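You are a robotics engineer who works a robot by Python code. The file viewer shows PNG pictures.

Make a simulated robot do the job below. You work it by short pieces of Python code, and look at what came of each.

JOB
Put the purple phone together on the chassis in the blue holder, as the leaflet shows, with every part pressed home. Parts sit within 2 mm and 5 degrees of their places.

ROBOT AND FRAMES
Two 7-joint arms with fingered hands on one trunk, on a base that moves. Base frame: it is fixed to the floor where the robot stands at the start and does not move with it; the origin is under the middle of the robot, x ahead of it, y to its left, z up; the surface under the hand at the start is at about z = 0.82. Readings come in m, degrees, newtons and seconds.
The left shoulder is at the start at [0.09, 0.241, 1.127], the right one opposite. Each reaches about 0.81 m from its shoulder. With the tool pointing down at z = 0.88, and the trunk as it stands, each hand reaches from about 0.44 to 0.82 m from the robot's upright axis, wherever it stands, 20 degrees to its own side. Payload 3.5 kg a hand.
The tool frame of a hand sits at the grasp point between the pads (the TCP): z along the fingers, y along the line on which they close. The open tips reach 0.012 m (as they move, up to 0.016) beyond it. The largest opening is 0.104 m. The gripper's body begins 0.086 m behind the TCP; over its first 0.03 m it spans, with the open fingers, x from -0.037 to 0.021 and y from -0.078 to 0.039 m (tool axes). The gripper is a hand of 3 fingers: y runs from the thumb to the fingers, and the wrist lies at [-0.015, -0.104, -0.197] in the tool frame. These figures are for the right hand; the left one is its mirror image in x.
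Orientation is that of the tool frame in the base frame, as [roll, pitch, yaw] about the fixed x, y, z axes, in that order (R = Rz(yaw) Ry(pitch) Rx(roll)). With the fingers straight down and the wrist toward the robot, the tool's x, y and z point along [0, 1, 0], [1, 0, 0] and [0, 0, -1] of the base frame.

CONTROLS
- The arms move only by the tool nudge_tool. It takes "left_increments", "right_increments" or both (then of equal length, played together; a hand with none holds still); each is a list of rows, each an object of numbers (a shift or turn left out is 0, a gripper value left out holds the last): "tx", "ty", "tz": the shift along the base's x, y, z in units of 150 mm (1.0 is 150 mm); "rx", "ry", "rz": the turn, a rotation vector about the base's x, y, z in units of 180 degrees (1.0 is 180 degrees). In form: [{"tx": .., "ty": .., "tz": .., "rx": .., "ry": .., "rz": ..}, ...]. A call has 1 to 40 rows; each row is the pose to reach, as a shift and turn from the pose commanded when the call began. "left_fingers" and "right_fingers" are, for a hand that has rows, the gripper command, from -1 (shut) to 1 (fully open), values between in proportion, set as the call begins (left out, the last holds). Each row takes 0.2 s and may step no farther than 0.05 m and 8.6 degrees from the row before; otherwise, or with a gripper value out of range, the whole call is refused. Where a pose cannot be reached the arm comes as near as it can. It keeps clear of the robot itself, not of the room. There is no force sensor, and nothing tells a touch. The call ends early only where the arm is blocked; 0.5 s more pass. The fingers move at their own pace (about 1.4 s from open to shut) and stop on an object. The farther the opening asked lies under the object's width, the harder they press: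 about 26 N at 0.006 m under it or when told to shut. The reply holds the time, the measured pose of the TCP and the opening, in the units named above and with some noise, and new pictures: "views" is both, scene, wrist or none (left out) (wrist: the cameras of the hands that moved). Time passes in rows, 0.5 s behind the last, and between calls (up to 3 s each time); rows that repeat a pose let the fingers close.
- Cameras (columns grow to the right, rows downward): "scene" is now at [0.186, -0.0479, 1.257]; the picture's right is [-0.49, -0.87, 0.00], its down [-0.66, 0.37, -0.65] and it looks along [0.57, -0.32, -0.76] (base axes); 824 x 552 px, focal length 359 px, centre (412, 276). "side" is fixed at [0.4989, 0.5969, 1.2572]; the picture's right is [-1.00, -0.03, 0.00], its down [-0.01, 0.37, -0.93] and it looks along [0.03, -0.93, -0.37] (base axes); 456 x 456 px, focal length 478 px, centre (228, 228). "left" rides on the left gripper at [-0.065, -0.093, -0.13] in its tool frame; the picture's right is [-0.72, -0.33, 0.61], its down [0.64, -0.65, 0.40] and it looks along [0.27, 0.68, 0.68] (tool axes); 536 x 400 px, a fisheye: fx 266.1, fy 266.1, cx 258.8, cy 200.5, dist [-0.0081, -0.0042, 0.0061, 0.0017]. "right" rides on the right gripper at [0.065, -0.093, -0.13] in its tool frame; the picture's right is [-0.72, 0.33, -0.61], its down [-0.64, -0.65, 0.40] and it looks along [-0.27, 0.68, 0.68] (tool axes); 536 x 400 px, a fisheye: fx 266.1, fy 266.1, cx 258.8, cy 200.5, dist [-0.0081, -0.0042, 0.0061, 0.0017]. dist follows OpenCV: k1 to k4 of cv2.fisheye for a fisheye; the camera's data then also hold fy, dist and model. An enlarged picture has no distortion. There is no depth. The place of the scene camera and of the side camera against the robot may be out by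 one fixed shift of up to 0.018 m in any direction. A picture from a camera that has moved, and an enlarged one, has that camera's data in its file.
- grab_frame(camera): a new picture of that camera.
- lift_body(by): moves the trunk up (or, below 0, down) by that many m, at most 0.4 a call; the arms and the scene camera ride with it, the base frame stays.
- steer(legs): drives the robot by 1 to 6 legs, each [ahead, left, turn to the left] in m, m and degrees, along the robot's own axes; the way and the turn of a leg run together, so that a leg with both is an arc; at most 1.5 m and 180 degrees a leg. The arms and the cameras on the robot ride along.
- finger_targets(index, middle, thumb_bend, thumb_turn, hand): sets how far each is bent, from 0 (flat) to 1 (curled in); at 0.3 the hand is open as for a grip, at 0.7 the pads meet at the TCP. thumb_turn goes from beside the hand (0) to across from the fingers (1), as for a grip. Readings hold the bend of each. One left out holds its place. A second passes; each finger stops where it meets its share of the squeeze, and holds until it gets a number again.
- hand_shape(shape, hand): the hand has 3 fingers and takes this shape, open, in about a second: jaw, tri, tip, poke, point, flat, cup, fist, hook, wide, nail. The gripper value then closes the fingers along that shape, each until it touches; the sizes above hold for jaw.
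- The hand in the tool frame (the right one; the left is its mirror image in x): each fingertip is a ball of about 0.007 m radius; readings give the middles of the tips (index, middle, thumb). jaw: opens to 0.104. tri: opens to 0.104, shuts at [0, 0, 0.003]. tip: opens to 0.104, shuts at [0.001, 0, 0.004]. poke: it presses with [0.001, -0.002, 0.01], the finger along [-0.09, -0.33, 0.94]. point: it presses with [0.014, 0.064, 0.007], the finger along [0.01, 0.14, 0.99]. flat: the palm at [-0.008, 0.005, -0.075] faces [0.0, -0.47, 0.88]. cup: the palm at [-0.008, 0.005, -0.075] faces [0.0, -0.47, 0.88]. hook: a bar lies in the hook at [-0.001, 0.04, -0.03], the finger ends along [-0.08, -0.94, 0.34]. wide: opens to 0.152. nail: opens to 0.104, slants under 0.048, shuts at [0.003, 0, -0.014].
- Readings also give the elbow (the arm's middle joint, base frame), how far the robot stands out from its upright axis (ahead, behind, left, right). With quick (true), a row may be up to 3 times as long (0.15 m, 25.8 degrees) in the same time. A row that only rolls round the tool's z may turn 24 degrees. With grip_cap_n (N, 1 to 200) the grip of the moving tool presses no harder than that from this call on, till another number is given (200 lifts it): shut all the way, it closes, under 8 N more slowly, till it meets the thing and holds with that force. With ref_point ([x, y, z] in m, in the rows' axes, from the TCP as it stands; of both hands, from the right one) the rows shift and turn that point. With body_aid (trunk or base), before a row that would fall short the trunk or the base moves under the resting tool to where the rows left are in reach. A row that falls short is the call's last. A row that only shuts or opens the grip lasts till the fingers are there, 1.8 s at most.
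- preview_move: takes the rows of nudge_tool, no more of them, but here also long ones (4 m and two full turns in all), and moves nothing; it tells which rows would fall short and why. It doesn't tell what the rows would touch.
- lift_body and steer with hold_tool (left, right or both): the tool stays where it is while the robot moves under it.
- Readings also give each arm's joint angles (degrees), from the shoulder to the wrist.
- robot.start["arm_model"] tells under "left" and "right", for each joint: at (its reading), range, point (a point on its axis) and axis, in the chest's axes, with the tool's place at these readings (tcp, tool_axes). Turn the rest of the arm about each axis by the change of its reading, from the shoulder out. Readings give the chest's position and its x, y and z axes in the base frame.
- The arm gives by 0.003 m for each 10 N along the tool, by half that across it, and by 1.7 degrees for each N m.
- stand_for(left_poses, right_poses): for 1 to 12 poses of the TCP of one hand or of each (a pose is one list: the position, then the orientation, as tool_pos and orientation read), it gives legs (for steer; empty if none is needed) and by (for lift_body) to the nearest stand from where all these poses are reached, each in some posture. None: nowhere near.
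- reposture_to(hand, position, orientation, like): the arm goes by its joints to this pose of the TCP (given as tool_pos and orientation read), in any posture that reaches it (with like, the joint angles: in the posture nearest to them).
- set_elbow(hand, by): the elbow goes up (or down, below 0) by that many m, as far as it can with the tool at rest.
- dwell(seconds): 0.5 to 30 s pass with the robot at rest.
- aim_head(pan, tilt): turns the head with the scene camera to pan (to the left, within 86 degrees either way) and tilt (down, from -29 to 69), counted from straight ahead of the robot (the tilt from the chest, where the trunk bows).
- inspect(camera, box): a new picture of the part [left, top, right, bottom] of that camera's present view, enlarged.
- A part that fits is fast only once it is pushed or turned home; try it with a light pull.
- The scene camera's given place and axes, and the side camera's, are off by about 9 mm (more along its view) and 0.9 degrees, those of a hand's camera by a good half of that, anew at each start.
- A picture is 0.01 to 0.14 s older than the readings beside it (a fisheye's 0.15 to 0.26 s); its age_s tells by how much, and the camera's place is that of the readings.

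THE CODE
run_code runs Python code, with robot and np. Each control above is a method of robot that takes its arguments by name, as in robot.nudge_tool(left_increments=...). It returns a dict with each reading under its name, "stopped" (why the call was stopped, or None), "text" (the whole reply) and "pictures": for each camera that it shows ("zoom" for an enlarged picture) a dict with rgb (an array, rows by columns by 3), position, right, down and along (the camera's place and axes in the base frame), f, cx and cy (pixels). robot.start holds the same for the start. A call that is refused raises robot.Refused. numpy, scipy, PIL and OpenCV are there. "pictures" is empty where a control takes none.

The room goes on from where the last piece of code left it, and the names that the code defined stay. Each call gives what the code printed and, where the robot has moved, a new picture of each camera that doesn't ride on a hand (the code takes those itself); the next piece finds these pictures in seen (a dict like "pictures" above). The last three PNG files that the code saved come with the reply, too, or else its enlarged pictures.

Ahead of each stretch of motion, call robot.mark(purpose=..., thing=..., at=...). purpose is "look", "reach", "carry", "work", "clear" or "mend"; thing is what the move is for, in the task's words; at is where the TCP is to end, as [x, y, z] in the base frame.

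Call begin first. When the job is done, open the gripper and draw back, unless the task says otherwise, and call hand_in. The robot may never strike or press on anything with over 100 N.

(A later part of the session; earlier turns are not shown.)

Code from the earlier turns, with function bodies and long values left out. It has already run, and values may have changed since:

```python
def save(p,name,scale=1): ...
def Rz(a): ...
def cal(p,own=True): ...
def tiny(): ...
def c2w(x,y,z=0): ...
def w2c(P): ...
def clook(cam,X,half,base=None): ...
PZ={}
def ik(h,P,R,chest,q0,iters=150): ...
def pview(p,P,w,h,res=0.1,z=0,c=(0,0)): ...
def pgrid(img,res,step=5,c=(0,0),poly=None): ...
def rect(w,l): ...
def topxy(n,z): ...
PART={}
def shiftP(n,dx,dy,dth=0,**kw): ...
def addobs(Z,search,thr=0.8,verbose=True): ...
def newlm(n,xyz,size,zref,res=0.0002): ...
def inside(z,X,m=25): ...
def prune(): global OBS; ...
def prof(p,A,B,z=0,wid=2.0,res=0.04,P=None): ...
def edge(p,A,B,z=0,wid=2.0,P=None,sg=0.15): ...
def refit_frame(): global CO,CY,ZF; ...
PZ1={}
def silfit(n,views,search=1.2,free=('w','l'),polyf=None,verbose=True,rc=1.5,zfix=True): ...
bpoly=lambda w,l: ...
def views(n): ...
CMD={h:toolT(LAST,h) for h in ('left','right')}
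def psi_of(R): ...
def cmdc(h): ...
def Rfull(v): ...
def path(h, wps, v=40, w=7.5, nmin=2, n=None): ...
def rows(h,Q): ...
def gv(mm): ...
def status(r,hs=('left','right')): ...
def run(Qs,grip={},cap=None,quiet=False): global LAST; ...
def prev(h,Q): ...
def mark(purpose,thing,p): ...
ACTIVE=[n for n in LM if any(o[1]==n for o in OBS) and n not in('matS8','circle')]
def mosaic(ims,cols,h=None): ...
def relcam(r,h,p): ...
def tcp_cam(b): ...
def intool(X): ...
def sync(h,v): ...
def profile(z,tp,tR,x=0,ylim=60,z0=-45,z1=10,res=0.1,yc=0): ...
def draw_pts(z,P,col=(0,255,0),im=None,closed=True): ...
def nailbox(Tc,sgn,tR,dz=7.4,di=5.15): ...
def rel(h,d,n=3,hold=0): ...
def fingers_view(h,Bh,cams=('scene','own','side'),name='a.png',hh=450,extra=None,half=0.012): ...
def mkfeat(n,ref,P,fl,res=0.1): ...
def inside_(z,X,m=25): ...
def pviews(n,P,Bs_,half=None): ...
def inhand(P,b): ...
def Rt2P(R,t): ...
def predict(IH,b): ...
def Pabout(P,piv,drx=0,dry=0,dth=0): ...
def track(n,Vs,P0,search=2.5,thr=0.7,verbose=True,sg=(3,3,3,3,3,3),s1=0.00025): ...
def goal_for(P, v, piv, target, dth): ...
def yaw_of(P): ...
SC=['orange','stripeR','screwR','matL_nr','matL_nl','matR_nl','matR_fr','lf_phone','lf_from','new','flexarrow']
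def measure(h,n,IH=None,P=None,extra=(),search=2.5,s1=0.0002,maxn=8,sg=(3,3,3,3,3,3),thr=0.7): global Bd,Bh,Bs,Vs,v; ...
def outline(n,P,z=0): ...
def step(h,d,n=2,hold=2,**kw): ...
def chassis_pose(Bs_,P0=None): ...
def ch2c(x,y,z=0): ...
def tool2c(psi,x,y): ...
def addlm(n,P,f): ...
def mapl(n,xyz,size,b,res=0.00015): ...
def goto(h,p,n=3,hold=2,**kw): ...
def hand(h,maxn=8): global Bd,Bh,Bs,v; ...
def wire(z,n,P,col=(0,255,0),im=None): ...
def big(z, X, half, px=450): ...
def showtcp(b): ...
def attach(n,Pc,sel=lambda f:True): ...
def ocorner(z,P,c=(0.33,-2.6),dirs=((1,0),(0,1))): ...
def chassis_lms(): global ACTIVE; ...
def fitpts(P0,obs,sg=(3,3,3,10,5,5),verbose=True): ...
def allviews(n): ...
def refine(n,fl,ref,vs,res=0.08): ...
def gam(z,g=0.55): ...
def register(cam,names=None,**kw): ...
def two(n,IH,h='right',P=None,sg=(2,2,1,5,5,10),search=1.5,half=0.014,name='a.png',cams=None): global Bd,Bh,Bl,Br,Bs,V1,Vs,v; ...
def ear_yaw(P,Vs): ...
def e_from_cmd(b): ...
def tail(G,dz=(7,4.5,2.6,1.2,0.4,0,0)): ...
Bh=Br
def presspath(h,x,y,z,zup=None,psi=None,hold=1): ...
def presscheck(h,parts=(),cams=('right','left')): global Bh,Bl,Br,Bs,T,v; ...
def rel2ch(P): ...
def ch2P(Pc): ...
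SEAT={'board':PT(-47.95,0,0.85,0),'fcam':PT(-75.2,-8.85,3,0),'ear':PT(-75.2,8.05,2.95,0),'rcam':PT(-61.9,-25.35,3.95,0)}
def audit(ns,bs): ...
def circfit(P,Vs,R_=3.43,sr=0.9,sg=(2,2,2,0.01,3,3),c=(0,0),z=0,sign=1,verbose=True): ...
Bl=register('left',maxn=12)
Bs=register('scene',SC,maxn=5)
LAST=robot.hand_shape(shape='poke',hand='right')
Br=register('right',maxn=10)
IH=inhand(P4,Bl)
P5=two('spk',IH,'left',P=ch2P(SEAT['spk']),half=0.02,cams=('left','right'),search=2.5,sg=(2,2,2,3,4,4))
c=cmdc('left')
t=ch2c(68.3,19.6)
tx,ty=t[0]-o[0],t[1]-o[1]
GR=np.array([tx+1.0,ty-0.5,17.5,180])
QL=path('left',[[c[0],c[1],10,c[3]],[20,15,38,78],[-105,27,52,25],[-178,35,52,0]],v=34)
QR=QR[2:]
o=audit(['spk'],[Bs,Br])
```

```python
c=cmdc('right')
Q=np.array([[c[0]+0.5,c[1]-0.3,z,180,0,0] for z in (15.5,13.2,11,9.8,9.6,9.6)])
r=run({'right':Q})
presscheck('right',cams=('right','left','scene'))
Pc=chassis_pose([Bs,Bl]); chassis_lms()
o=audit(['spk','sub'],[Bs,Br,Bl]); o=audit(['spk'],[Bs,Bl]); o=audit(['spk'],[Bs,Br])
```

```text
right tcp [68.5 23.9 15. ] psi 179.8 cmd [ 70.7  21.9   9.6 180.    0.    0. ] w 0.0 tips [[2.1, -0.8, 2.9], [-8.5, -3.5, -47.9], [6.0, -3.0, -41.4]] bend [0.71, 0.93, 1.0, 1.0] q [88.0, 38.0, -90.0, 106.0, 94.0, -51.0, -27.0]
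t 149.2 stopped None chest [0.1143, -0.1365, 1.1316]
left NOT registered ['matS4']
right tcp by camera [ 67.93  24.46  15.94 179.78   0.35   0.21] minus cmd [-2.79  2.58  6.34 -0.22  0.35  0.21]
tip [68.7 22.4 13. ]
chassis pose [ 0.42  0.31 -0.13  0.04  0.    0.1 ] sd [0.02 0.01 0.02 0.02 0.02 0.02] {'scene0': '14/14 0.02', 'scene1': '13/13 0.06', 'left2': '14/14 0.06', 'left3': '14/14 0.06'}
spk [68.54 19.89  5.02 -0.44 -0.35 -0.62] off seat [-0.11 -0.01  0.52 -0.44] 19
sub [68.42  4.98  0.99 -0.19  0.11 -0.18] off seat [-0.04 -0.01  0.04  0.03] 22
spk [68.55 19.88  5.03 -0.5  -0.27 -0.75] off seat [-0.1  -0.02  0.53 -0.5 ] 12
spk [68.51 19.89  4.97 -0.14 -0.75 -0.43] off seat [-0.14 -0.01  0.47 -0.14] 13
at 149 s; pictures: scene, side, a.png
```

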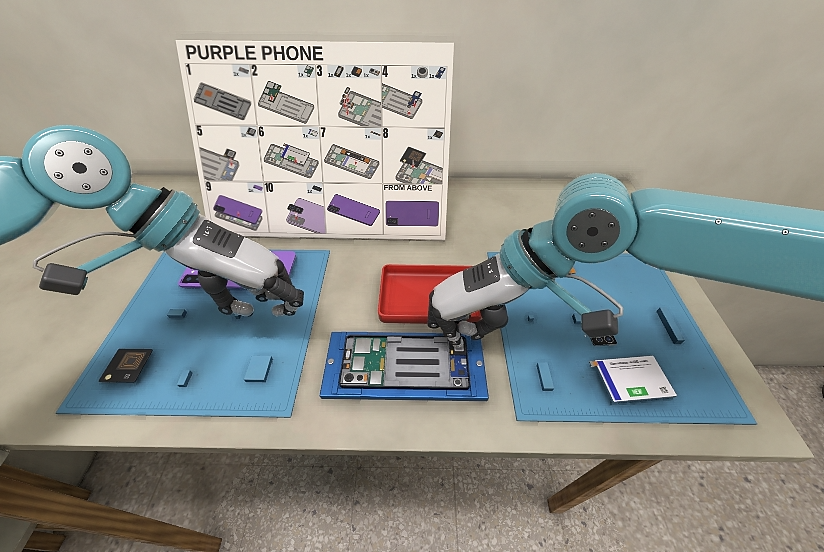

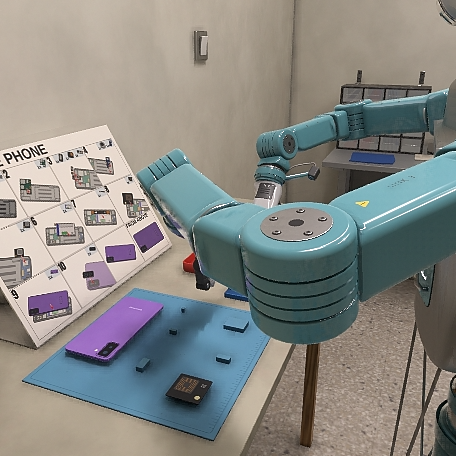

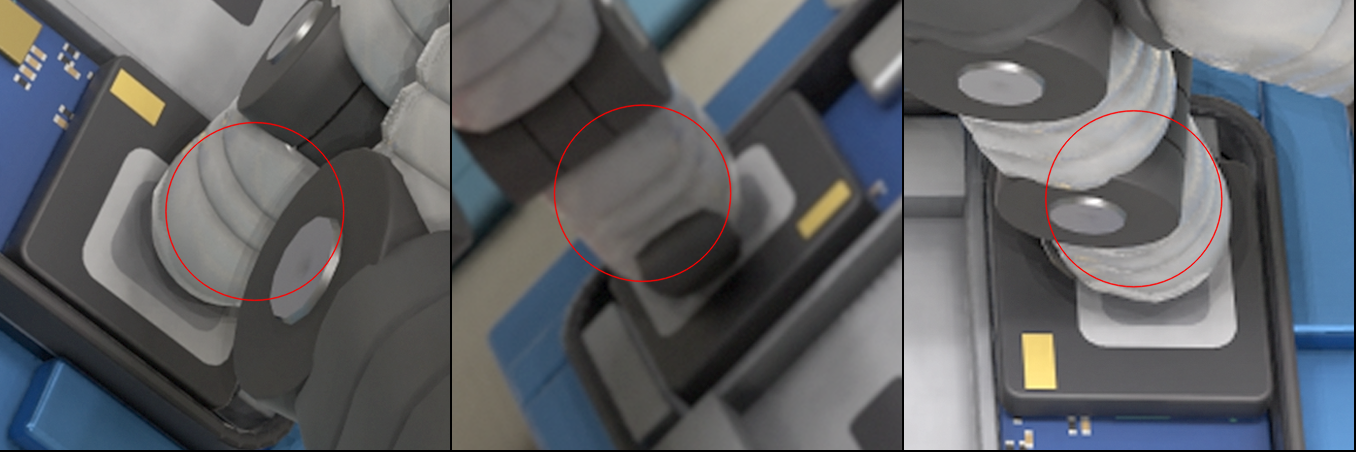

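```python
c=cmdc('right')
Q=np.array([[c[0],c[1]+dy,z,180,0,0] for dy,z in ((0,11.2),(-0.6,12),(-1.8,12),(-3,12),(-3.6,12),(-3.6,12),(-3.6,12))])
r=run({'right':Q})
presscheck('right',cams=('right','left','scene'))
Pc=chassis_pose([Bs,Bl]); chassis_lms()
Bs=register('scene',SC,maxn=5); Bl=register('left',maxn=10,verbose=False); Br=register('right',maxn=10,verbose=False); Pc=chassis_pose([Bs,Bl]); chassis_lms()
o=audit(['spk','sub'],[Bs,Br,Bl]); o=audit(['spk','sub'],[Bs,Bl]); o=audit(['spk'],[Bs,Br])
```

```text
right tcp [69.6 21.  15.8] psi 179.8 cmd [ 70.7  18.3  12.  180.    0.    0. ] w 0.0 tips [[2.9, 1.5, 3.1], [-8.5, -3.5, -47.9], [6.0, -3.0, -41.4]] bend [0.71, 0.93, 1.0, 1.0] q [88.0, 38.0, -90.0, 107.0, 93.0, -51.0, -26.0]
t 150.7 stopped None chest [0.1148, -0.1368, 1.1315]
left NOT registered []
right tcp by camera [ 68.68  20.74  16.96 179.75   0.55  -0.01] minus cmd [-2.04  2.46  4.96 -0.25  0.55 -0.01]
tip [67.2 17.9 13.8]
chassis pose [ 0.29 -0.13 -0.13 -0.22 -0.    0.1 ] sd [0.02 0.01 0.02 0.02 0.02 0.02] {'scene0': '14/14 0.07', 'scene1': '13/13 0.07', 'left2': '13/13 0.09', 'left3': '14/14 0.06'}
scene reg n 5 of 6 med 0.04 max 0.11 e [0.01 0.01 0.01] [ 1.5 -0.9  0.9] 
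left NOT registered []
chassis pose [ 0.28 -0.14 -0.17 -0.19 -0.    0.11] sd [0.02 0.01 0.02 0.02 0.02 0.02] {'scene0': '14/14 0.03', 'scene1': '13/13 0.05', 'left2': '14/14 0.06', 'left3': '14/14 0.06'}
spk [68.51 19.93  4.97  0.22  0.5   0.53] off seat [-0.14  0.03  0.47  0.22] 15
sub [68.46  5.01  1.   -0.28  0.44 -0.74] off seat [-0.    0.03  0.05 -0.06] 23
spk [68.52 19.96  4.96  0.38  0.54  0.49] off seat [-0.13  0.06  0.46  0.38] 11
sub [68.42  4.94  1.04 -0.19  0.16 -0.28] off seat [-0.04 -0.04  0.09  0.04] 13
spk [68.52 19.9   4.96  0.17  0.4   0.27] off seat [-0.13 -0.    0.46  0.17] 9
at 151 s; pictures: scene, side, a.png
```

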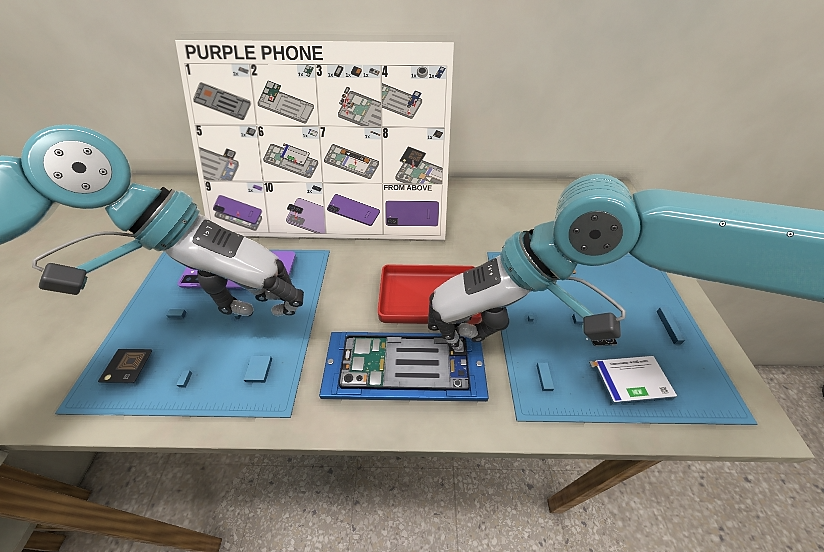

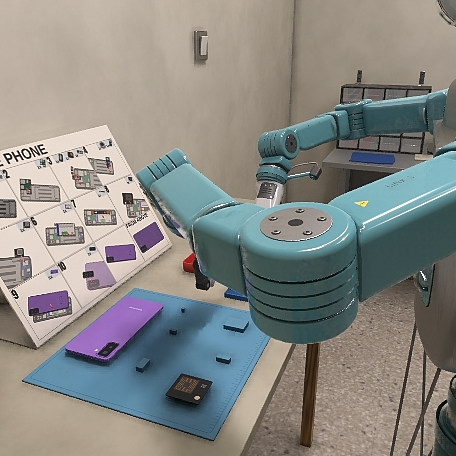

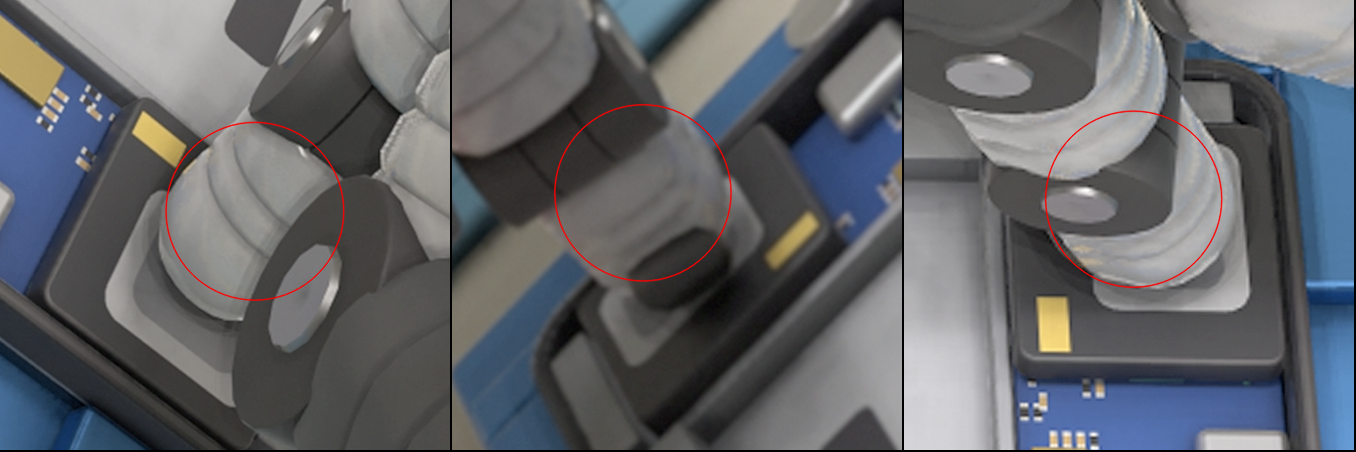

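```python
SEAT['spk']=np.array([68.52,19.92,4.97,0,0,0])
P=PART['batt']['P']; vs=allviews('batt')+[clook('scene',c2w(*P[:3]),0.056,Bs)]; print([z['cam'] for z in vs],[w2c(z['position']).round(0) for z in vs])
save(mosaic([pgrid(gam({'rgb':pview(v_,P,110,72,0.125)},0.9)['rgb'],0.125,10,poly=rect(PART['batt']['w'],PART['batt']['l'])) for v_ in vs],2),'a.png')
save(mosaic([vs[-1],cal(PZ1[('batt','right')]),cal(PZ[('batt','side')])],2,552),'b.png')
```

```text
['scene', 'scene', 'left', 'right', 'scene'] [array([ -94., -316.,  422.]), array([  12., -253.,  422.]), array([ 47., -79., 528.]), array([280., -86., 385.]), array([  12., -224.,  423.])]
at 151 s; pictures: a.png, b.png
```

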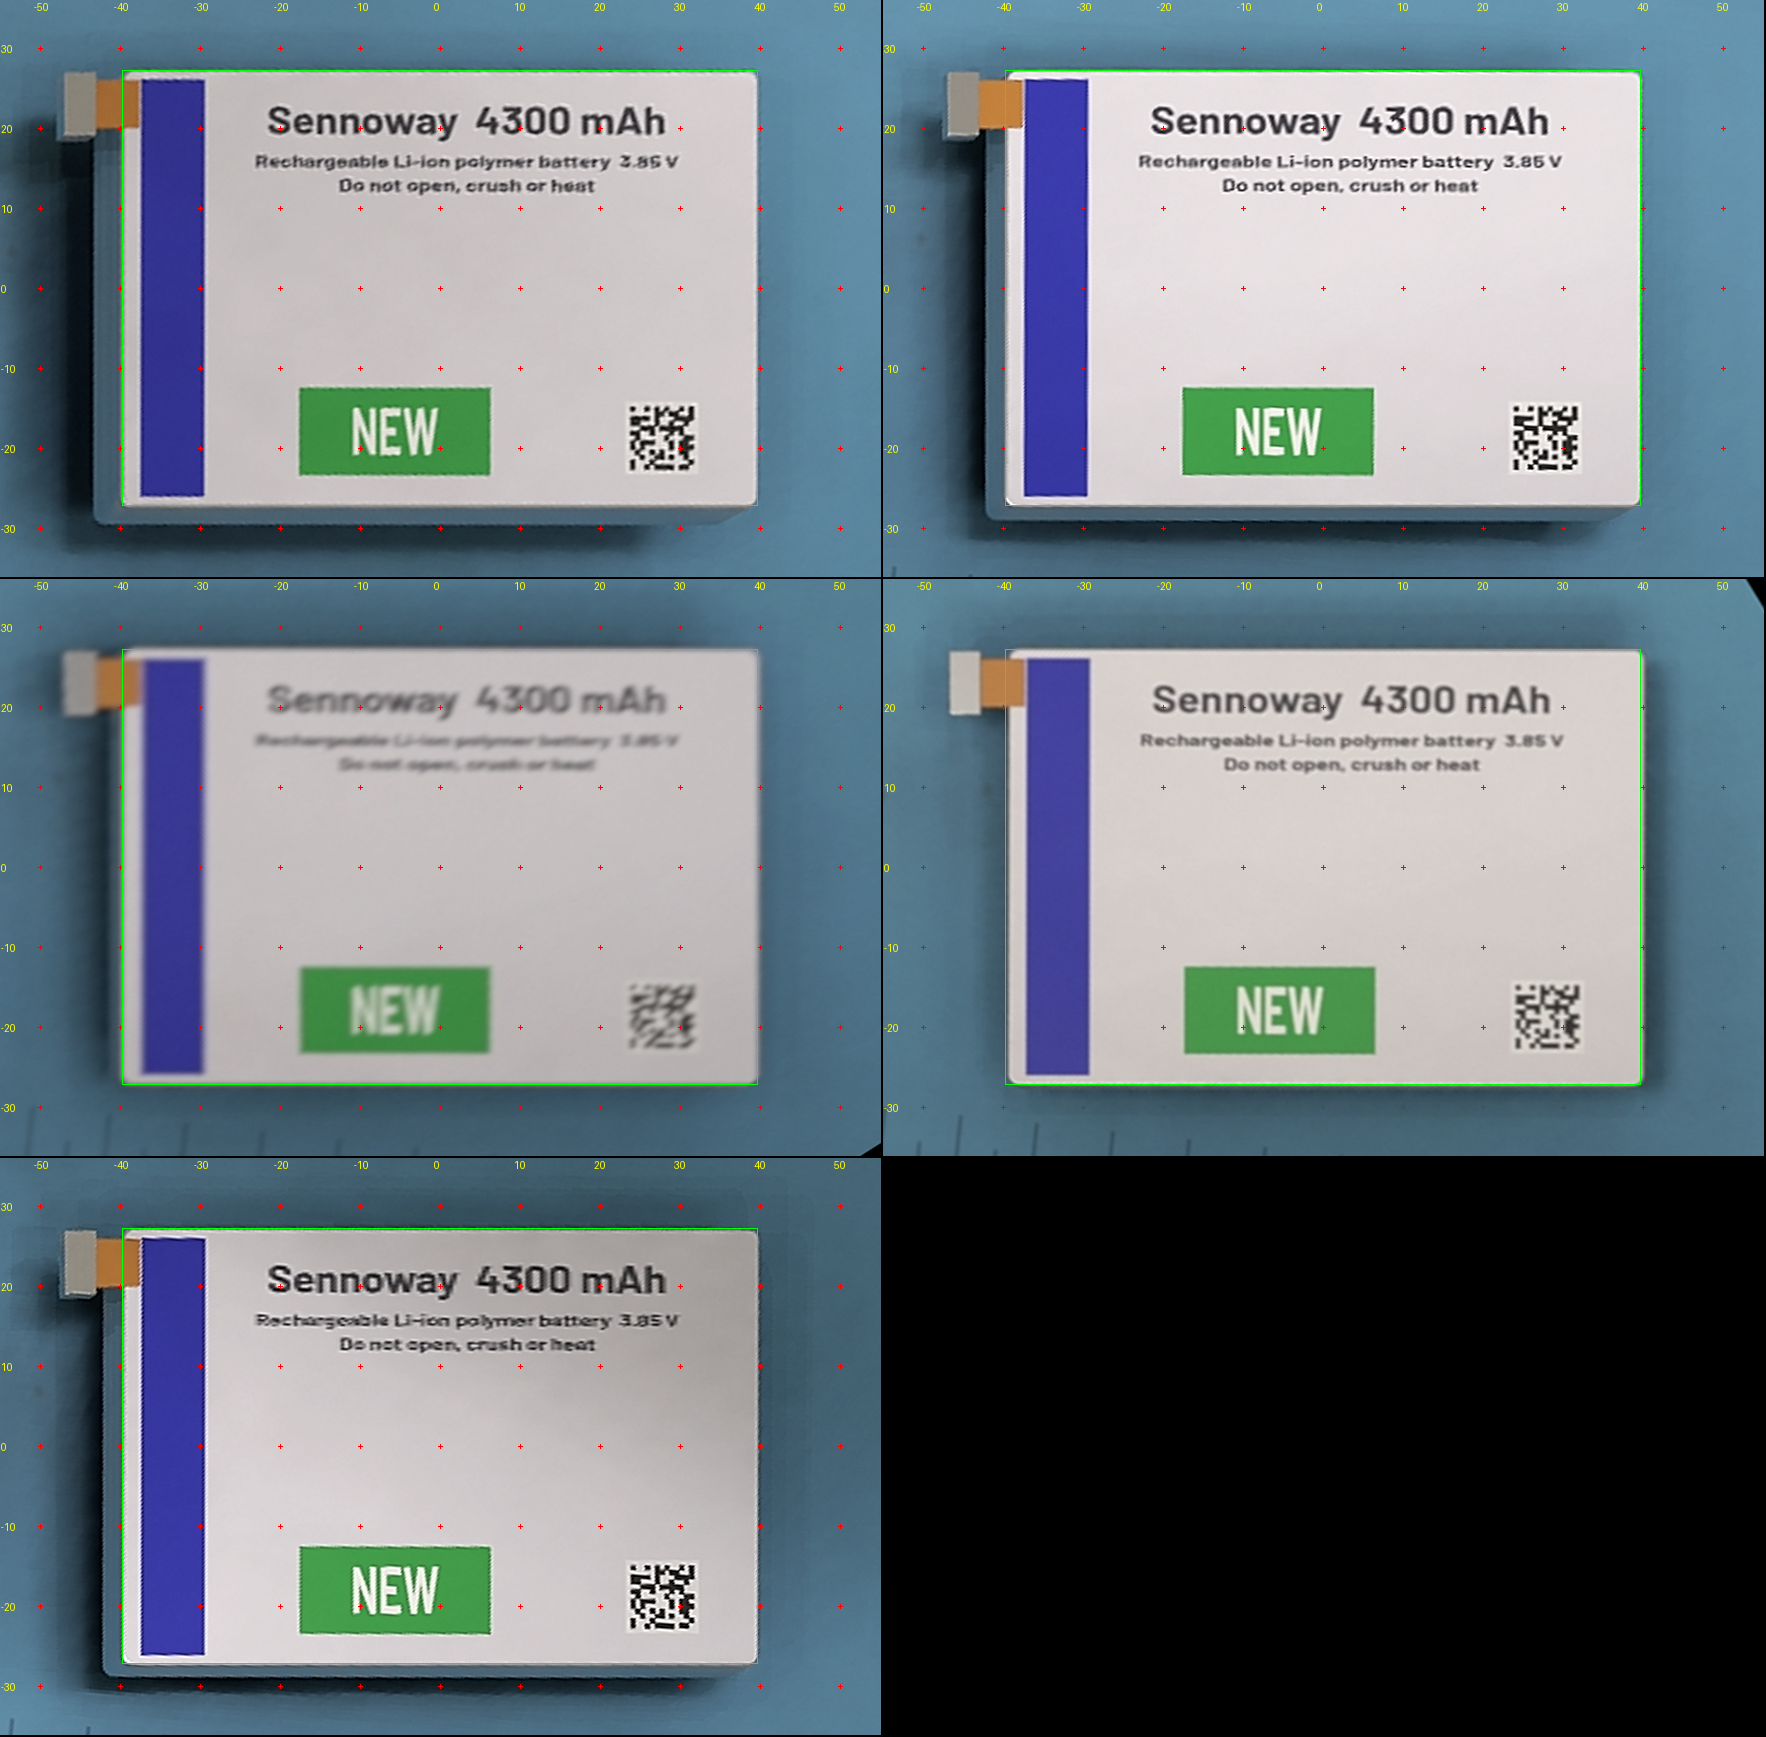

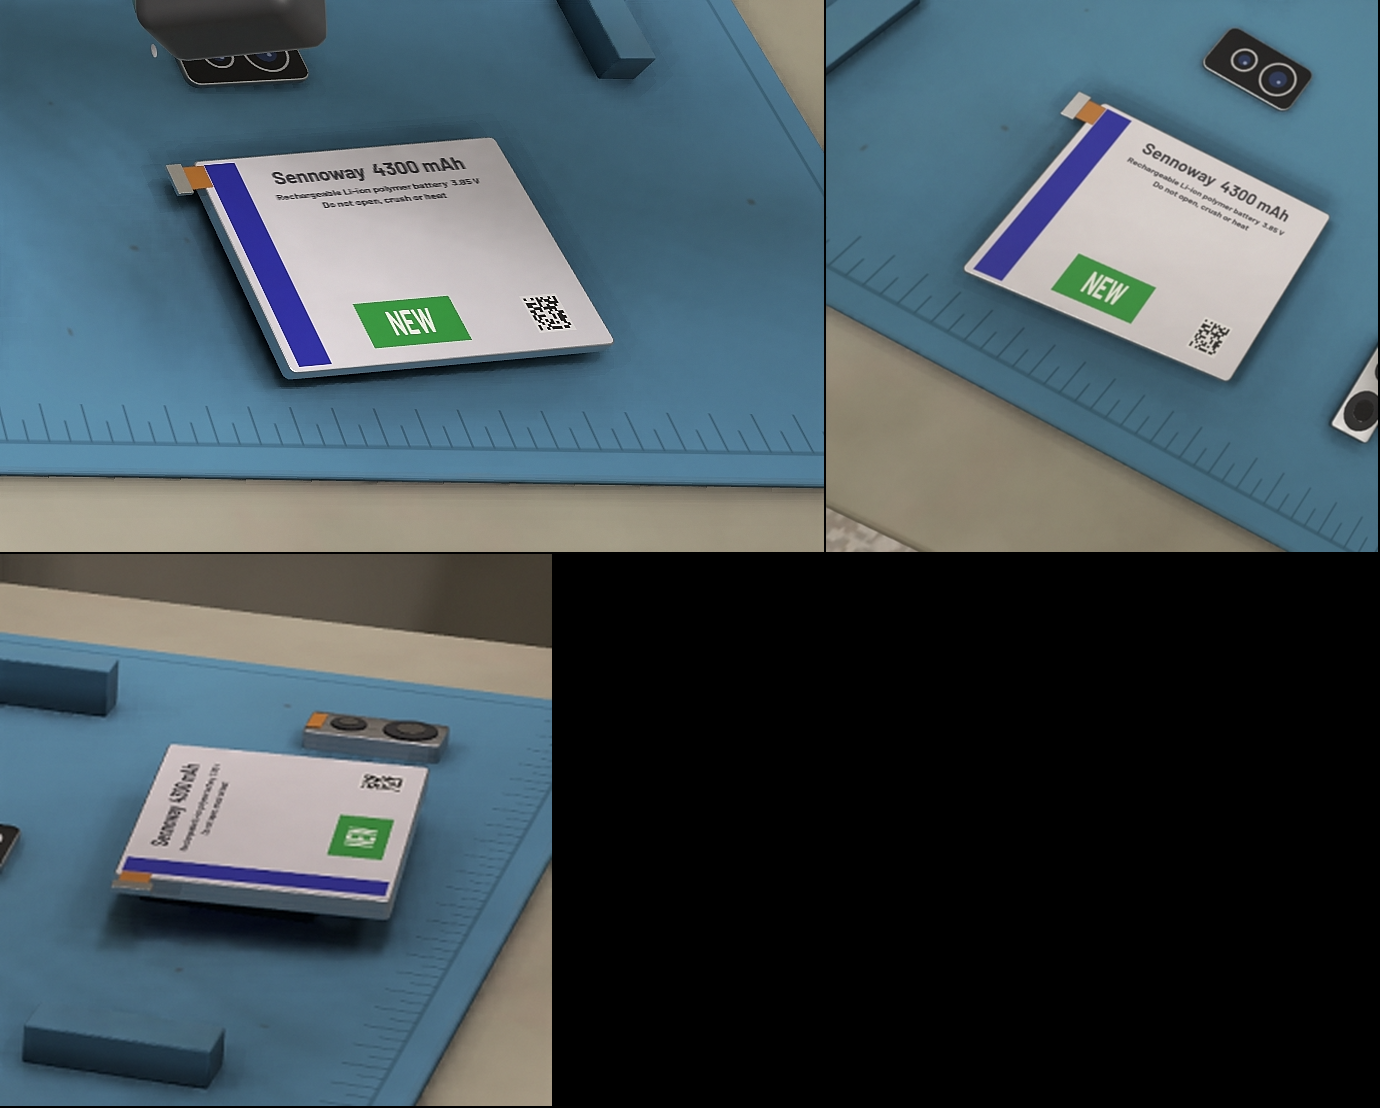

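```python
fl=[(-16.5,-13.5,0,6),(5.2,-13.5,0,6),(-16.5,-22.3,0,6),(5.2,-22.3,0,6),(-5.5,-18,0,11),(27.8,-18.6,0,9),(-18,21,0,7),(-2,21,0,7),(8,21,0,7),(25,21,0,7),(-30.5,24,0,5),(-30.5,-24,0,5),(-20,15,0,6),(25,15.5,0,6),(2,14.3,0,6)]
PB=refine('batt',fl,vs[-1],vs,0.1); print(PB)
for z in (vs[0],vs[1],vs[3],vs[4]):
    e=lambda A,B:edge(z,np.array(A,float),np.array(B,float),0,3.0,PB)
    print(z['cam'],'right',[e((38.5,y),(41,y))[0].round(2) for y in (-20,20)],'left',[e((-38.6,y),(-40.6,y))[0].round(2) for y in (-20,14)],'far',[e((x,26.5),(x,28.5))[1].round(2) for x in (-25,32)],'near',[e((x,-26.3),(x,-28.3))[1].round(2) for x in (-25,32)])
z=vs[4]; print('side lower edge',edge(z,np.array([0,-26.]),np.array([0,-28.5]),-4,6.0,PB), edge(z,np.array([-38.5,0.]),np.array([-41.5,0]),-4,6.0,PB))
for ps in (96,186):
    G=np.array([PB[0],PB[1],-5,ps]); c=cmdc('right')
    Q=path('right',[[c[0],c[1],30,180],[G[0],G[1],20,ps],G]); prev('right',Q)
tiny()
```

```text
batt pose [287.9  -18.79   2.96   6.    -0.01   0.  ] sd [0.02 0.02 0.03 0.02 0.04 0.04] {'scene0': '15/15 0.06', 'scene1': '15/15 0.05', 'left2': '11/15 0.10', 'right3': '15/15 0.06', 'scene4': '15/15 0.07'}
[287.8999 -18.7948   2.9557   6.       0.       0.    ]
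scene right [np.float64(39.62), np.float64(39.67)] left [np.float64(-39.74), np.float64(-39.69)] far [np.float64(27.09), np.float64(26.97)] near [np.float64(-27.28), np.float64(-27.26)]
scene right [np.float64(39.61), np.float64(39.69)] left [np.float64(-39.75), np.float64(-39.6)] far [np.float64(27.06), np.float64(26.95)] near [np.float64(-27.33), np.float64(-27.29)]
right right [np.float64(39.83), np.float64(39.88)] left [np.float64(-39.56), np.float64(-39.47)] far [np.float64(27.05), np.float64(26.96)] near [np.float64(-27.41), np.float64(-27.48)]
scene right [np.float64(39.62), np.float64(39.74)] left [np.float64(-39.78), np.float64(-39.64)] far [np.float64(26.99), np.float64(26.94)] near [np.float64(-27.44), np.float64(-27.4)]
side lower edge [  0.    -27.623] [-39.8338   0.    ]
every row is in reach
right fingertips at the last pose, as now bent (base frame): [[0.348, -0.502, 0.824], [0.341, -0.511, 0.874], [0.345, -0.497, 0.868]]
every row is in reach
right fingertips at the last pose, as now bent (base frame): [[0.345, -0.502, 0.824], [0.355, -0.51, 0.874], [0.34, -0.505, 0.868]]
at 151 s; pictures: scene, side, t.png
```

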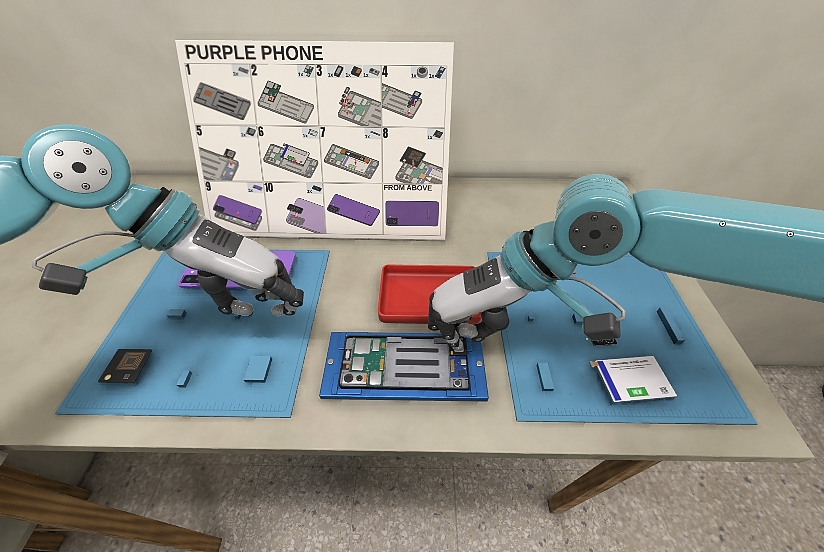

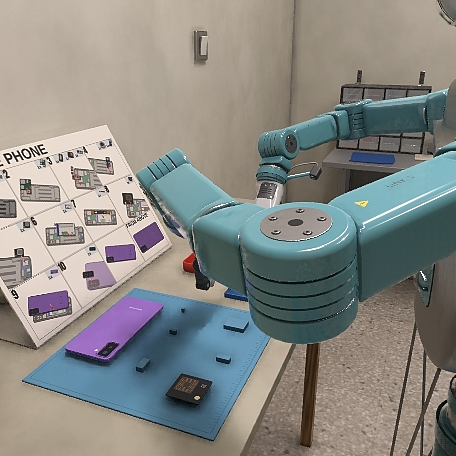

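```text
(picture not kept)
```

```python
am=robot.start['arm_model']['right']
print([ (j['range']) for j in am['joints']] if 'joints' in am else am)
def test(h,wps):
    c=cmdc(h); W=[c]+[np.r_[p,0,0] for p in wps]
    r=robot.preview_move(**{h+'_increments':rows(h,path(h,wps,v=48,w=8.4))}); return r['text'].split('\n')[0][:300]
c=cmdc('right')
for dy in (0,-10,-20,-30):
    print(dy,test('right',[[c[0],c[1],30,180],[288,-19+dy,25,96],[288,-19+dy,-8,96]]))
print(test('right',[[c[0],c[1],30,180],[288,-19,25,90],[288,-19,-8,90]]))
print(test('right',[[c[0],c[1],30,180],[288,-19,25,96],[288,-19,-6,96],[288,-19,25,96],[16,0,25,90],[16,0,-4,90]]))
tiny()
```

```text
{'at': [73.56, 56.72, -17.21, 122.81, 69.5, -115.09, 40.58], 'range': [[-66.0, 170.0], [-23.0, 147.0], [-147.0, 147.0], [2.0, 144.0], [-164.0, 164.0], [-115.0, 115.0], [-172.0, 172.0]], 'point': [[0.02, -0.1735, 0.0], [0.02, -0.2405, 0.0], [0.0676, -0.3162, -0.0141], [0.1933, -0.488, -0.0225], [0.2265, -0.4531, 0.0578], [0.2533, -0.3415, 0.2083], [0.2943, -0.3415, 0.1717]], 'axis': [[0.0, -1.0, 0.0], [-0.283, 0.0, -0.9591], [0.5263, -0.836, -0.1553], [-0.6821, -0.5242, 0.5098], [0.1414, 0.5895, 0.7953], [0.4332, -0.7592, 0.4858], [0.7462, -0.0002, -0.6657]], 'slides': [False, False, False, False, False, False, False], 'tcp': [0.3943, -0.3265, 0.0353], 'tool_axes': [[-0.0002, 1.0, -0.0005], [0.9807, 0.0003, 0.1953], [0.1953, -0.0004, -0.9807]]}
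0 every row is in reach
-10 right hand would fall short: row 12 (row 12: joint 4 at its end (1 is at the shoulder); short by 0.016 m and 6.0 degrees; another posture of the arm reaches the last pose; with body_aid the robot looks for a place from which the rows are in reach)
-20 right hand would fall short: row 11, 12, 13, 14 (row 11: joint 4 at its end (1 is at the shoulder); short by 0.015 m and 5.0 degrees; the last pose is in reach with the trunk moved by 0.05 m; with body_aid the robot looks for a place from which the rows are in reach)
-30 right hand would fall short: row 10, 11, 12, 13, 14 (row 10: joint 4 at its end (1 is at the shoulder); short by 0.008 m and 3.0 degrees; the last pose is in reach with the trunk moved by 0.05 m; with body_aid the robot looks for a place from which the rows are in reach)
every row is in reach
every row is in reach
at 151 s; pictures: scene, side, t.png
```

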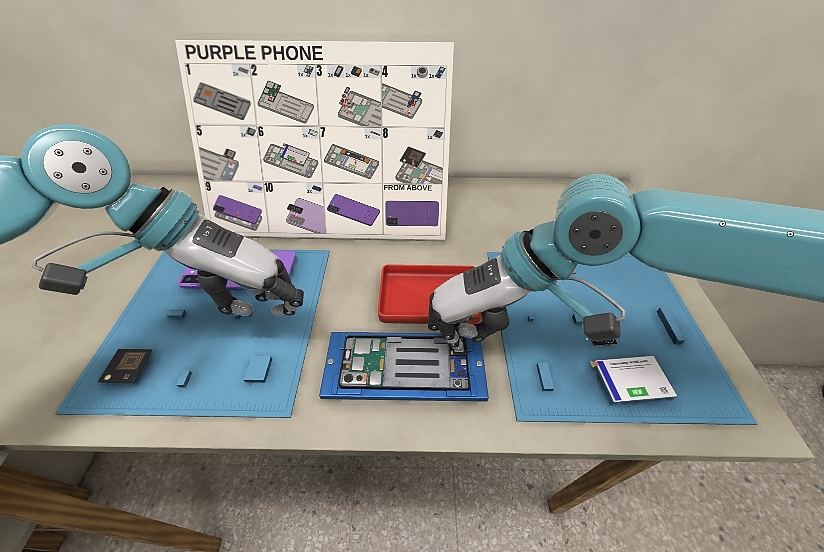

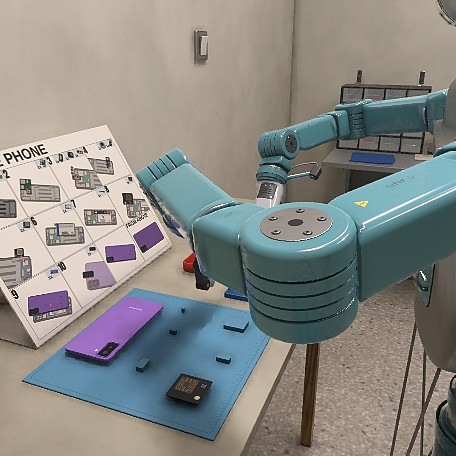

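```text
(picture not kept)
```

```python
cp=np.array(LAST['chest position']); print([k for k in LAST if 'chest' in k])
cR=np.array([LAST[k] for k in LAST if 'chest' in k and k!='chest position']).reshape(3,3).T; print(cR.round(3))
hd=np.array([np.cos(np.radians(-19.5)),np.sin(np.radians(-19.5)),0])
jobs=[('right','batt',288,-19,-5,96),('right','batt up',288,-19,25,96),('right','batt place',16,0,-2,90),('right','flex',224,167,-15,99),('right','flex place',16,-4,0,90),('right','press',-30,-4,12,180),
('right','lens4',274,42,-15,4),('right','lens94',274,42,-15,94),('right','lens184',274,42,-15,184),('right','lens274',274,42,-15,274),('right','lp180',-62,-25,2,180),('right','lp270',-62,-25,2,270),('right','lp90',-62,-25,2,90),('right','lp0',-62,-25,2,0),
('left','nfc0',-359,-10,-7,0),('left','nfc90',-359,-10,-7,90),('left','nfcp0',-48,12,-2,0),('left','nfcp90',-48,12,-2,90),('left','cover',-269,160,0,90),('left','coverp',0,0,5,90)]
for h,nm,x,y,z,ps in jobs:
    out=[]
    for back in (0,0.025,0.04):
        best=None
        for q0 in (LAST[h+'_joint angles'],[80,30,-70,110,50,-100,60],[80,40,-80,70,110,-100,-120],[80,20,-70,110,20,-90,130]):
            q,e,m,el=ik(h,c2w(x,y,z),Rfull([0,0,0,ps,0,0]),(cp-hd*back,cR),q0)
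            sc=m.min()-e*3000
            if best is None or sc>best[0]: best=(sc,e,m,q)
        out.append('e%.0f j%d m%.0f'%(best[1]*1000,best[2].argmin()+1,best[2].min()))
    print(h,nm,out,best[3].round(0))
```

```text
['chest position', 'chest axes']
[[ 0.926  0.332  0.183]
 [-0.325  0.944 -0.064]
 [-0.194  0.     0.981]]
right batt ['e0 j4 m2', 'e0 j4 m7', 'e0 j4 m10'] [ 54.  71. -62. 134.  37. -67.  61.]
right batt up ['e0 j4 m0', 'e0 j4 m5', 'e0 j4 m8'] [ 62.  73. -64. 136.  42. -69.  61.]
right batt place ['e0 j6 m21', 'e0 j6 m23', 'e0 j6 m24'] [ 90.  14. -98. 112.  39. -91. 101.]
right flex ['e0 j4 m45', 'e0 j6 m52', 'e0 j6 m52'] [ 72.  39. -67.  87.  45. -63.  40.]
right flex place ['e0 j6 m21', 'e0 j6 m23', 'e0 j6 m24'] [ 91.  14. -99. 113.  40. -91. 102.]
right press ['e0 j4 m41', 'e0 j2 m42', 'e0 j2 m41'] [ 77.  18. -74.  93.  80. -64. -22.]
right lens4 ['e0 j6 m10', 'e0 j6 m11', 'e0 j6 m11'] [ 100.   33. -109.   98.   69. -104.  154.]
right lens94 ['e0 j4 m15', 'e0 j4 m20', 'e0 j4 m24'] [ 62.  61. -66. 120.  38. -68.  59.]
right lens184 ['e0 j6 m41', 'e0 j6 m39', 'e0 j6 m38'] [ 67.  51. -58.  83. 103. -77. -71.]
right lens274 ['e0 j6 m10', 'e0 j6 m8', 'e0 j6 m7'] [  93.   27.  -99.   57.  108. -108. -151.]
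right lp180 ['e0 j2 m39', 'e0 j2 m38', 'e0 j2 m37'] [ 76.  14. -76.  93.  75. -62. -16.]
right lp270 ['e0 j2 m10', 'e0 j2 m5', 'e8 j2 m0'] [  88.  -23.  -86.   24.  105. -107. -128.]
right lp90 ['e0 j2 m19', 'e0 j2 m21', 'e0 j2 m22'] [  93.   -1. -101.  102.   44.  -93.  107.]
right lp0 ['e32 j2 m0', 'e42 j2 m0', 'e52 j2 m0'] [  94.  -23. -103.   48.   83. -114.  166.]
left nfc0 ['e0 j6 m36', 'e0 j6 m34', 'e0 j6 m33'] [ 57.  66. -49.  83. 111. -82. -83.]
left nfc90 ['e0 j4 m14', 'e0 j4 m19', 'e0 j4 m21'] [ 47.  85. -55. 123.  47. -49.  51.]
left nfcp0 ['e0 j4 m37', 'e0 j4 m43', 'e0 j4 m47'] [ 72.  34. -68.  97.  88. -67. -38.]
left nfcp90 ['e0 j4 m17', 'e0 j4 m22', 'e0 j4 m25'] [ 85.  29. -93. 119.  35. -88.  91.]
left cover ['e0 j4 m44', 'e0 j4 m51', 'e0 j6 m53'] [ 73.  48. -66.  88.  48. -62.  41.]
left coverp ['e0 j4 m21', 'e0 j6 m24', 'e0 j6 m25'] [ 91.  19. -98. 116.  39. -90.  99.]
at 151 s; pictures: none, as the robot has not moved
```

```python
mark('reach','battery',[PB[0],PB[1],-6])
c=cmdc('right')
Q=path('right',[[c[0],c[1],22,180],[95,22,40,176]],v=16)
r=run({'right':Q},quiet=True)
Bl=register('left',maxn=10); vl0=showtcp(Bl); Br=register('right',maxn=10); vr0=showtcp(Br)
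r=robot.steer(legs=[[-0.03,0,0]]); LAST=r; print(r['stopped'],[ (k,r[k]) for k in r if 'base' in k or 'chest' in k])
for h in ('left','right'): CMD[h]=(CMD[h][0]-0.03*hd,CMD[h][1])
LAST=robot.hand_shape(shape='nail',hand='right'); status(LAST)
Bl=register('left',maxn=10); vl=showtcp(Bl); Br=register('right',maxn=10); vr=showtcp(Br); Bs=register('scene',SC,maxn=5)
print((vl-vl0).round(2),(vr-vr0).round(2)); tiny()
```

```text
left NOT registered []
left reg n 13 of 22 med 0.07 max 0.36 e [ 0.03 -0.14 -0.03] [-2.7 -1.3  0.8] 
left tcp by camera [-175.48   35.64   52.47    0.07    0.23    0.01] minus cmd [2.52 0.64 0.47 0.07 0.23 0.01]
right reg n 5 of 22 med 0.10 max 0.14 e [ 0.02 -0.04 -0.41] [ 0.4 -3.   3.3] 
right tcp by camera [ 92.09  22.69  41.   176.43   0.05  -0.22] minus cmd [-2.91  0.69  1.    0.43  0.05 -0.22]
None [('chest position', [0.0866, -0.1257, 1.1323]), ('chest axes', [[0.9254, -0.3251, -0.1948], [0.3315, 0.9435, 0.0], [0.1838, -0.0646, 0.9808]])]
left tcp [-175.     5.3   50.4] psi 0.0 cmd [-177.7    5.    52.     0.     0.     0. ] w 22.8 tips [[-1.4, 18.7, -12.9], [8.7, -4.2, -46.7], [-2.2, -18.9, -15.3]] bend [0.71, 0.93, 0.5, 1.0] q [83.0, 57.0, -74.0, 104.0, 108.0, -67.0, -50.0]
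right tcp [96.7 -8.5 41.1] psi 176.3 cmd [ 95.3  -8.   40.  176.    0.    0. ] w 97.9 tips [[-0.2, 57.3, 3.4], [-8.5, -3.5, -47.9], [0.5, -56.2, 2.8]] bend [0.31, 0.93, 0.33, 0.98] q [90.0, 43.0, -88.0, 110.0, 95.0, -54.0, -24.0]
t 154.2 stopped None chest [0.0866, -0.1265, 1.1315]
left reg n 14 of 19 med 0.08 max 0.24 e [ 0.02 -0.01 -0.08] [-1.6  0.9  1.7] 
left tcp by camera [-175.18    5.28   52.27    0.03    0.19    0.  ] minus cmd [2.53 0.28 0.27 0.03 0.19 0.  ]
right reg n 10 of 12 med 0.08 max 0.20 e [-0.07 -0.04 -0.06] [-0.4 -0.5 -0. ] 
right tcp by camera [ 95.11  -8.57  41.33 176.2   -0.21  -0.19] minus cmd [-0.18 -0.57  1.33  0.2  -0.21 -0.19]
scene reg n 5 of 6 med 0.02 max 0.02 e [ 0.01 -0.    0.  ] [ 1.6 -1.   1.1] 
[  0.3  -30.35  -0.2   -0.03  -0.04  -0.01] [  3.02 -31.26   0.33  -0.23  -0.25   0.03]
at 154 s; pictures: scene, side, t.png
```

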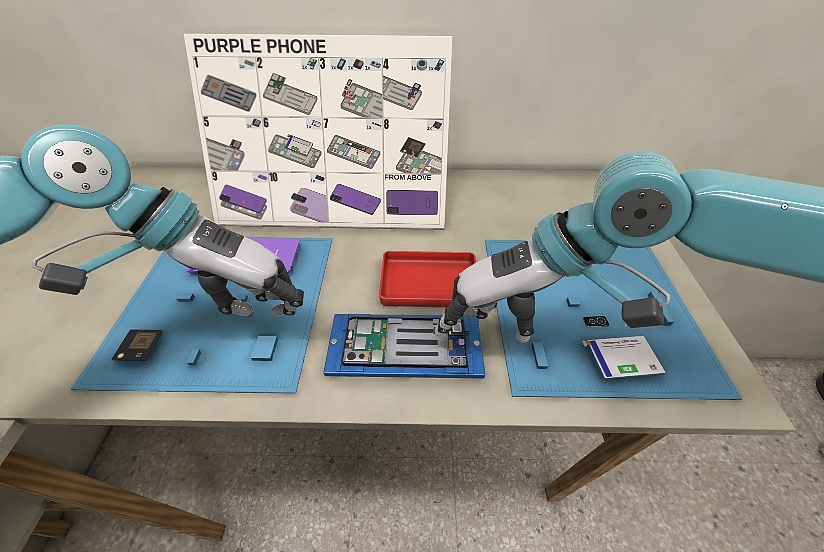

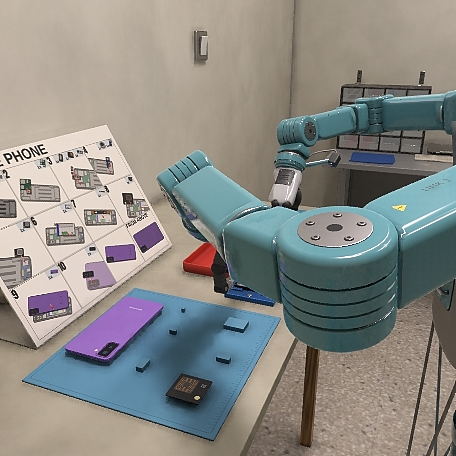

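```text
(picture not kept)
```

```python
shiftP('batt',0.0,-0.17,-0.1,w=79.35,l=54.35,t=4.1); PB=refine('batt',fl,vs[-1],vs,0.1)
Pc=chassis_pose([Bs]); chassis_lms(); Bl=register('left',maxn=12); Br=register('right',maxn=12); Pc=chassis_pose([Bs,Bl]); chassis_lms()
o=audit(['spk','sub','board'],[Bs,Bl,Br])
zc=clook('scene',c2w(16,0,0),0.052,Bs); Pq=PART['chassis']['P']
save(mosaic([pgrid(gam({'rgb':pview(zc,Pq,110,80,0.125,z=zz,c=(16,0))},0.8)['rgb'],0.125,5,c=(16,0),poly=np.array(rect(79.35,54.35))+[16,0]) for zz in (0,3.0)],2),'a.png')
e=lambda A,B,z:edge(zc,np.array(A,float),np.array(B,float),z,3.0,Pq).round(2)
print('far block foot',e((-15,26.5),(-15,28.8),0),'near block top',e((-15,-26.5),(-15,-29.5),3.3),e((47,-26.5),(47,-29.5),3.3))
print('left rib',e((-23.5,0),(-25.5,0),0),e((-23.5,-20),(-25.5,-20),0),'right rib',e((55,-10),(56.8,-10),0),e((55,-22),(56.8,-22),0))
```

```text
batt pose [287.92 -18.83   2.96   5.9   -0.01   0.  ] sd [0.02 0.02 0.03 0.02 0.04 0.04] {'scene0': '15/15 0.06', 'scene1': '15/15 0.05', 'left2': '11/15 0.10', 'right3': '15/15 0.07', 'scene4': '15/15 0.06'}
chassis pose [ 0.3  -0.08 -0.18 -0.17 -0.    0.11] sd [0.02 0.03 0.03 0.02 0.02 0.02] {'scene0': '14/14 0.03', 'scene1': '12/12 0.04'}
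left reg n 16 of 23 med 0.10 max 0.28 e [ 0.04 -0.01 -0.09] [-1.6  1.1  1.6] 
right reg n 12 of 14 med 0.11 max 0.27 e [-0.05 -0.05 -0.05] [-0.4 -0.4 -0.1] 
chassis pose [ 0.31 -0.13 -0.12 -0.18 -0.    0.11] sd [0.02 0.02 0.02 0.02 0.02 0.02] {'scene0': '14/14 0.03', 'scene1': '12/12 0.04', 'left2': '13/13 0.06', 'left3': '10/10 0.05'}
spk [68.48 20.01  5.23 -0.22 -0.1  -0.29] off seat [-0.04  0.09  0.26 -0.22] 28
sub [68.39  4.93  1.09 -0.16  0.12  0.03] off seat [-0.07 -0.05  0.14  0.07] 21
board [-48.08   0.08   0.99  -0.33  -0.04  -0.1 ] off seat [-0.13  0.08  0.14 -0.33] 66
far block foot [-15.    27.96] near block top [-15.   -27.93] [ 47.   -27.59]
left rib [-25.03   0.  ] [-25.04 -20.  ] right rib [ 56.48 -10.  ] [ 56.51 -22.  ]
at 154 s; pictures: a.png
```

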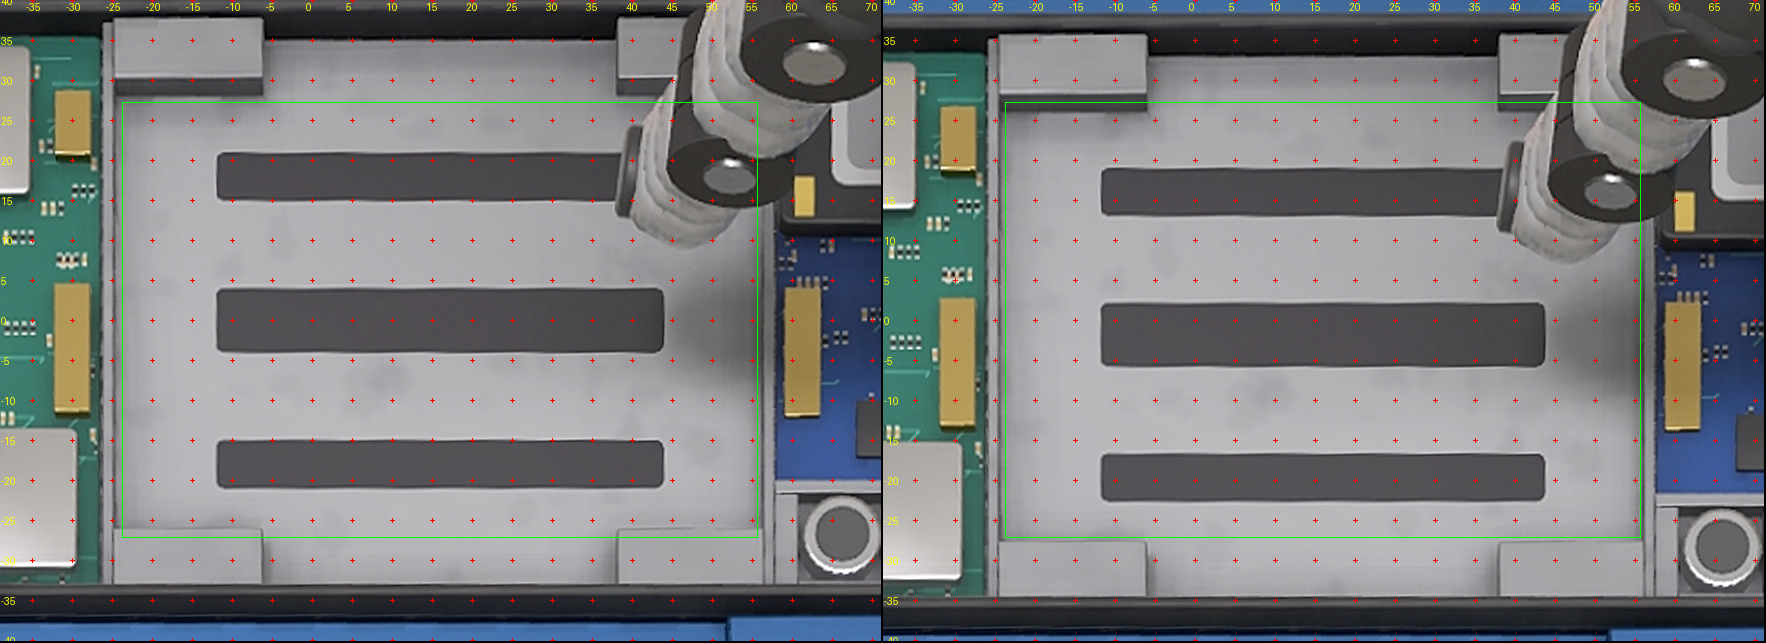

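```python
PB=PART['batt']['P'].copy(); psi=PB[3]+90
o=tool2c(psi,0.5,-0.8); g=PB[:2]-o; print(psi,g)
G=np.array([g[0]+0.5,g[1],13,psi])
Q=np.r_[path('right',[[200,-8,42,135],[G[0],G[1],G[2]+10,psi]],v=36),tail(G)]
print(len(Q)); r=run({'right':Q},{'right':61})
for n_ in ('new',):
    if n_ in ACTIVE: ACTIVE.remove(n_)
    if n_ in SC: SC.remove(n_)
PB1=measure('right','batt',P=PB.copy(),sg=(2,2,0.1,2,0.1,0.1))
Bl=register('left',maxn=12)
fingers_view('right',Bh,cams=('scene','own','side',Bl),hh=400,half=0.014)
```

```text
95.9 [288.332  -17.9788]
20
right tcp [290.  -16.6  13.6] psi 96.1 cmd [288.8 -18.   13.   95.9   0.    0. ] w 60.3 tips [[-0.2, 37.2, -3.4], [-8.5, -3.5, -47.9], [0.1, -38.0, -5.4]] bend [0.5, 0.93, 0.38, 1.0] q [83.0, 76.0, -90.0, 137.0, 40.0, -63.0, 67.0]
t 158.3 stopped None chest [0.0874, -0.1278, 1.1303]
right reg n 8 of 11 med 0.10 max 0.14 e [ 0.04  0.05 -0.08] [ 0.2 -1.8 -0.1] 
right tcp by camera [288.74 -17.67  15.16  96.09  -0.32   0.33] minus cmd [-0.09  0.31  2.16  0.19 -0.32  0.33]
batt pose [287.97 -18.63   2.8    5.9    0.03  -0.05] sd [0.04 0.04 0.06 0.04 0.07 0.07] {'scene0': '15/15 0.04', 'right1': '14/14 0.09', 'side2': '0/0 0.00'}
left reg n 19 of 24 med 0.10 max 0.41 e [ 0.04  0.   -0.1 ] [-1.7  1.1  1.6] 
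index [285.   19.4  18.4] thumb [292.7 -55.4  20.8]
at 158 s; pictures: scene, side, a.png
```

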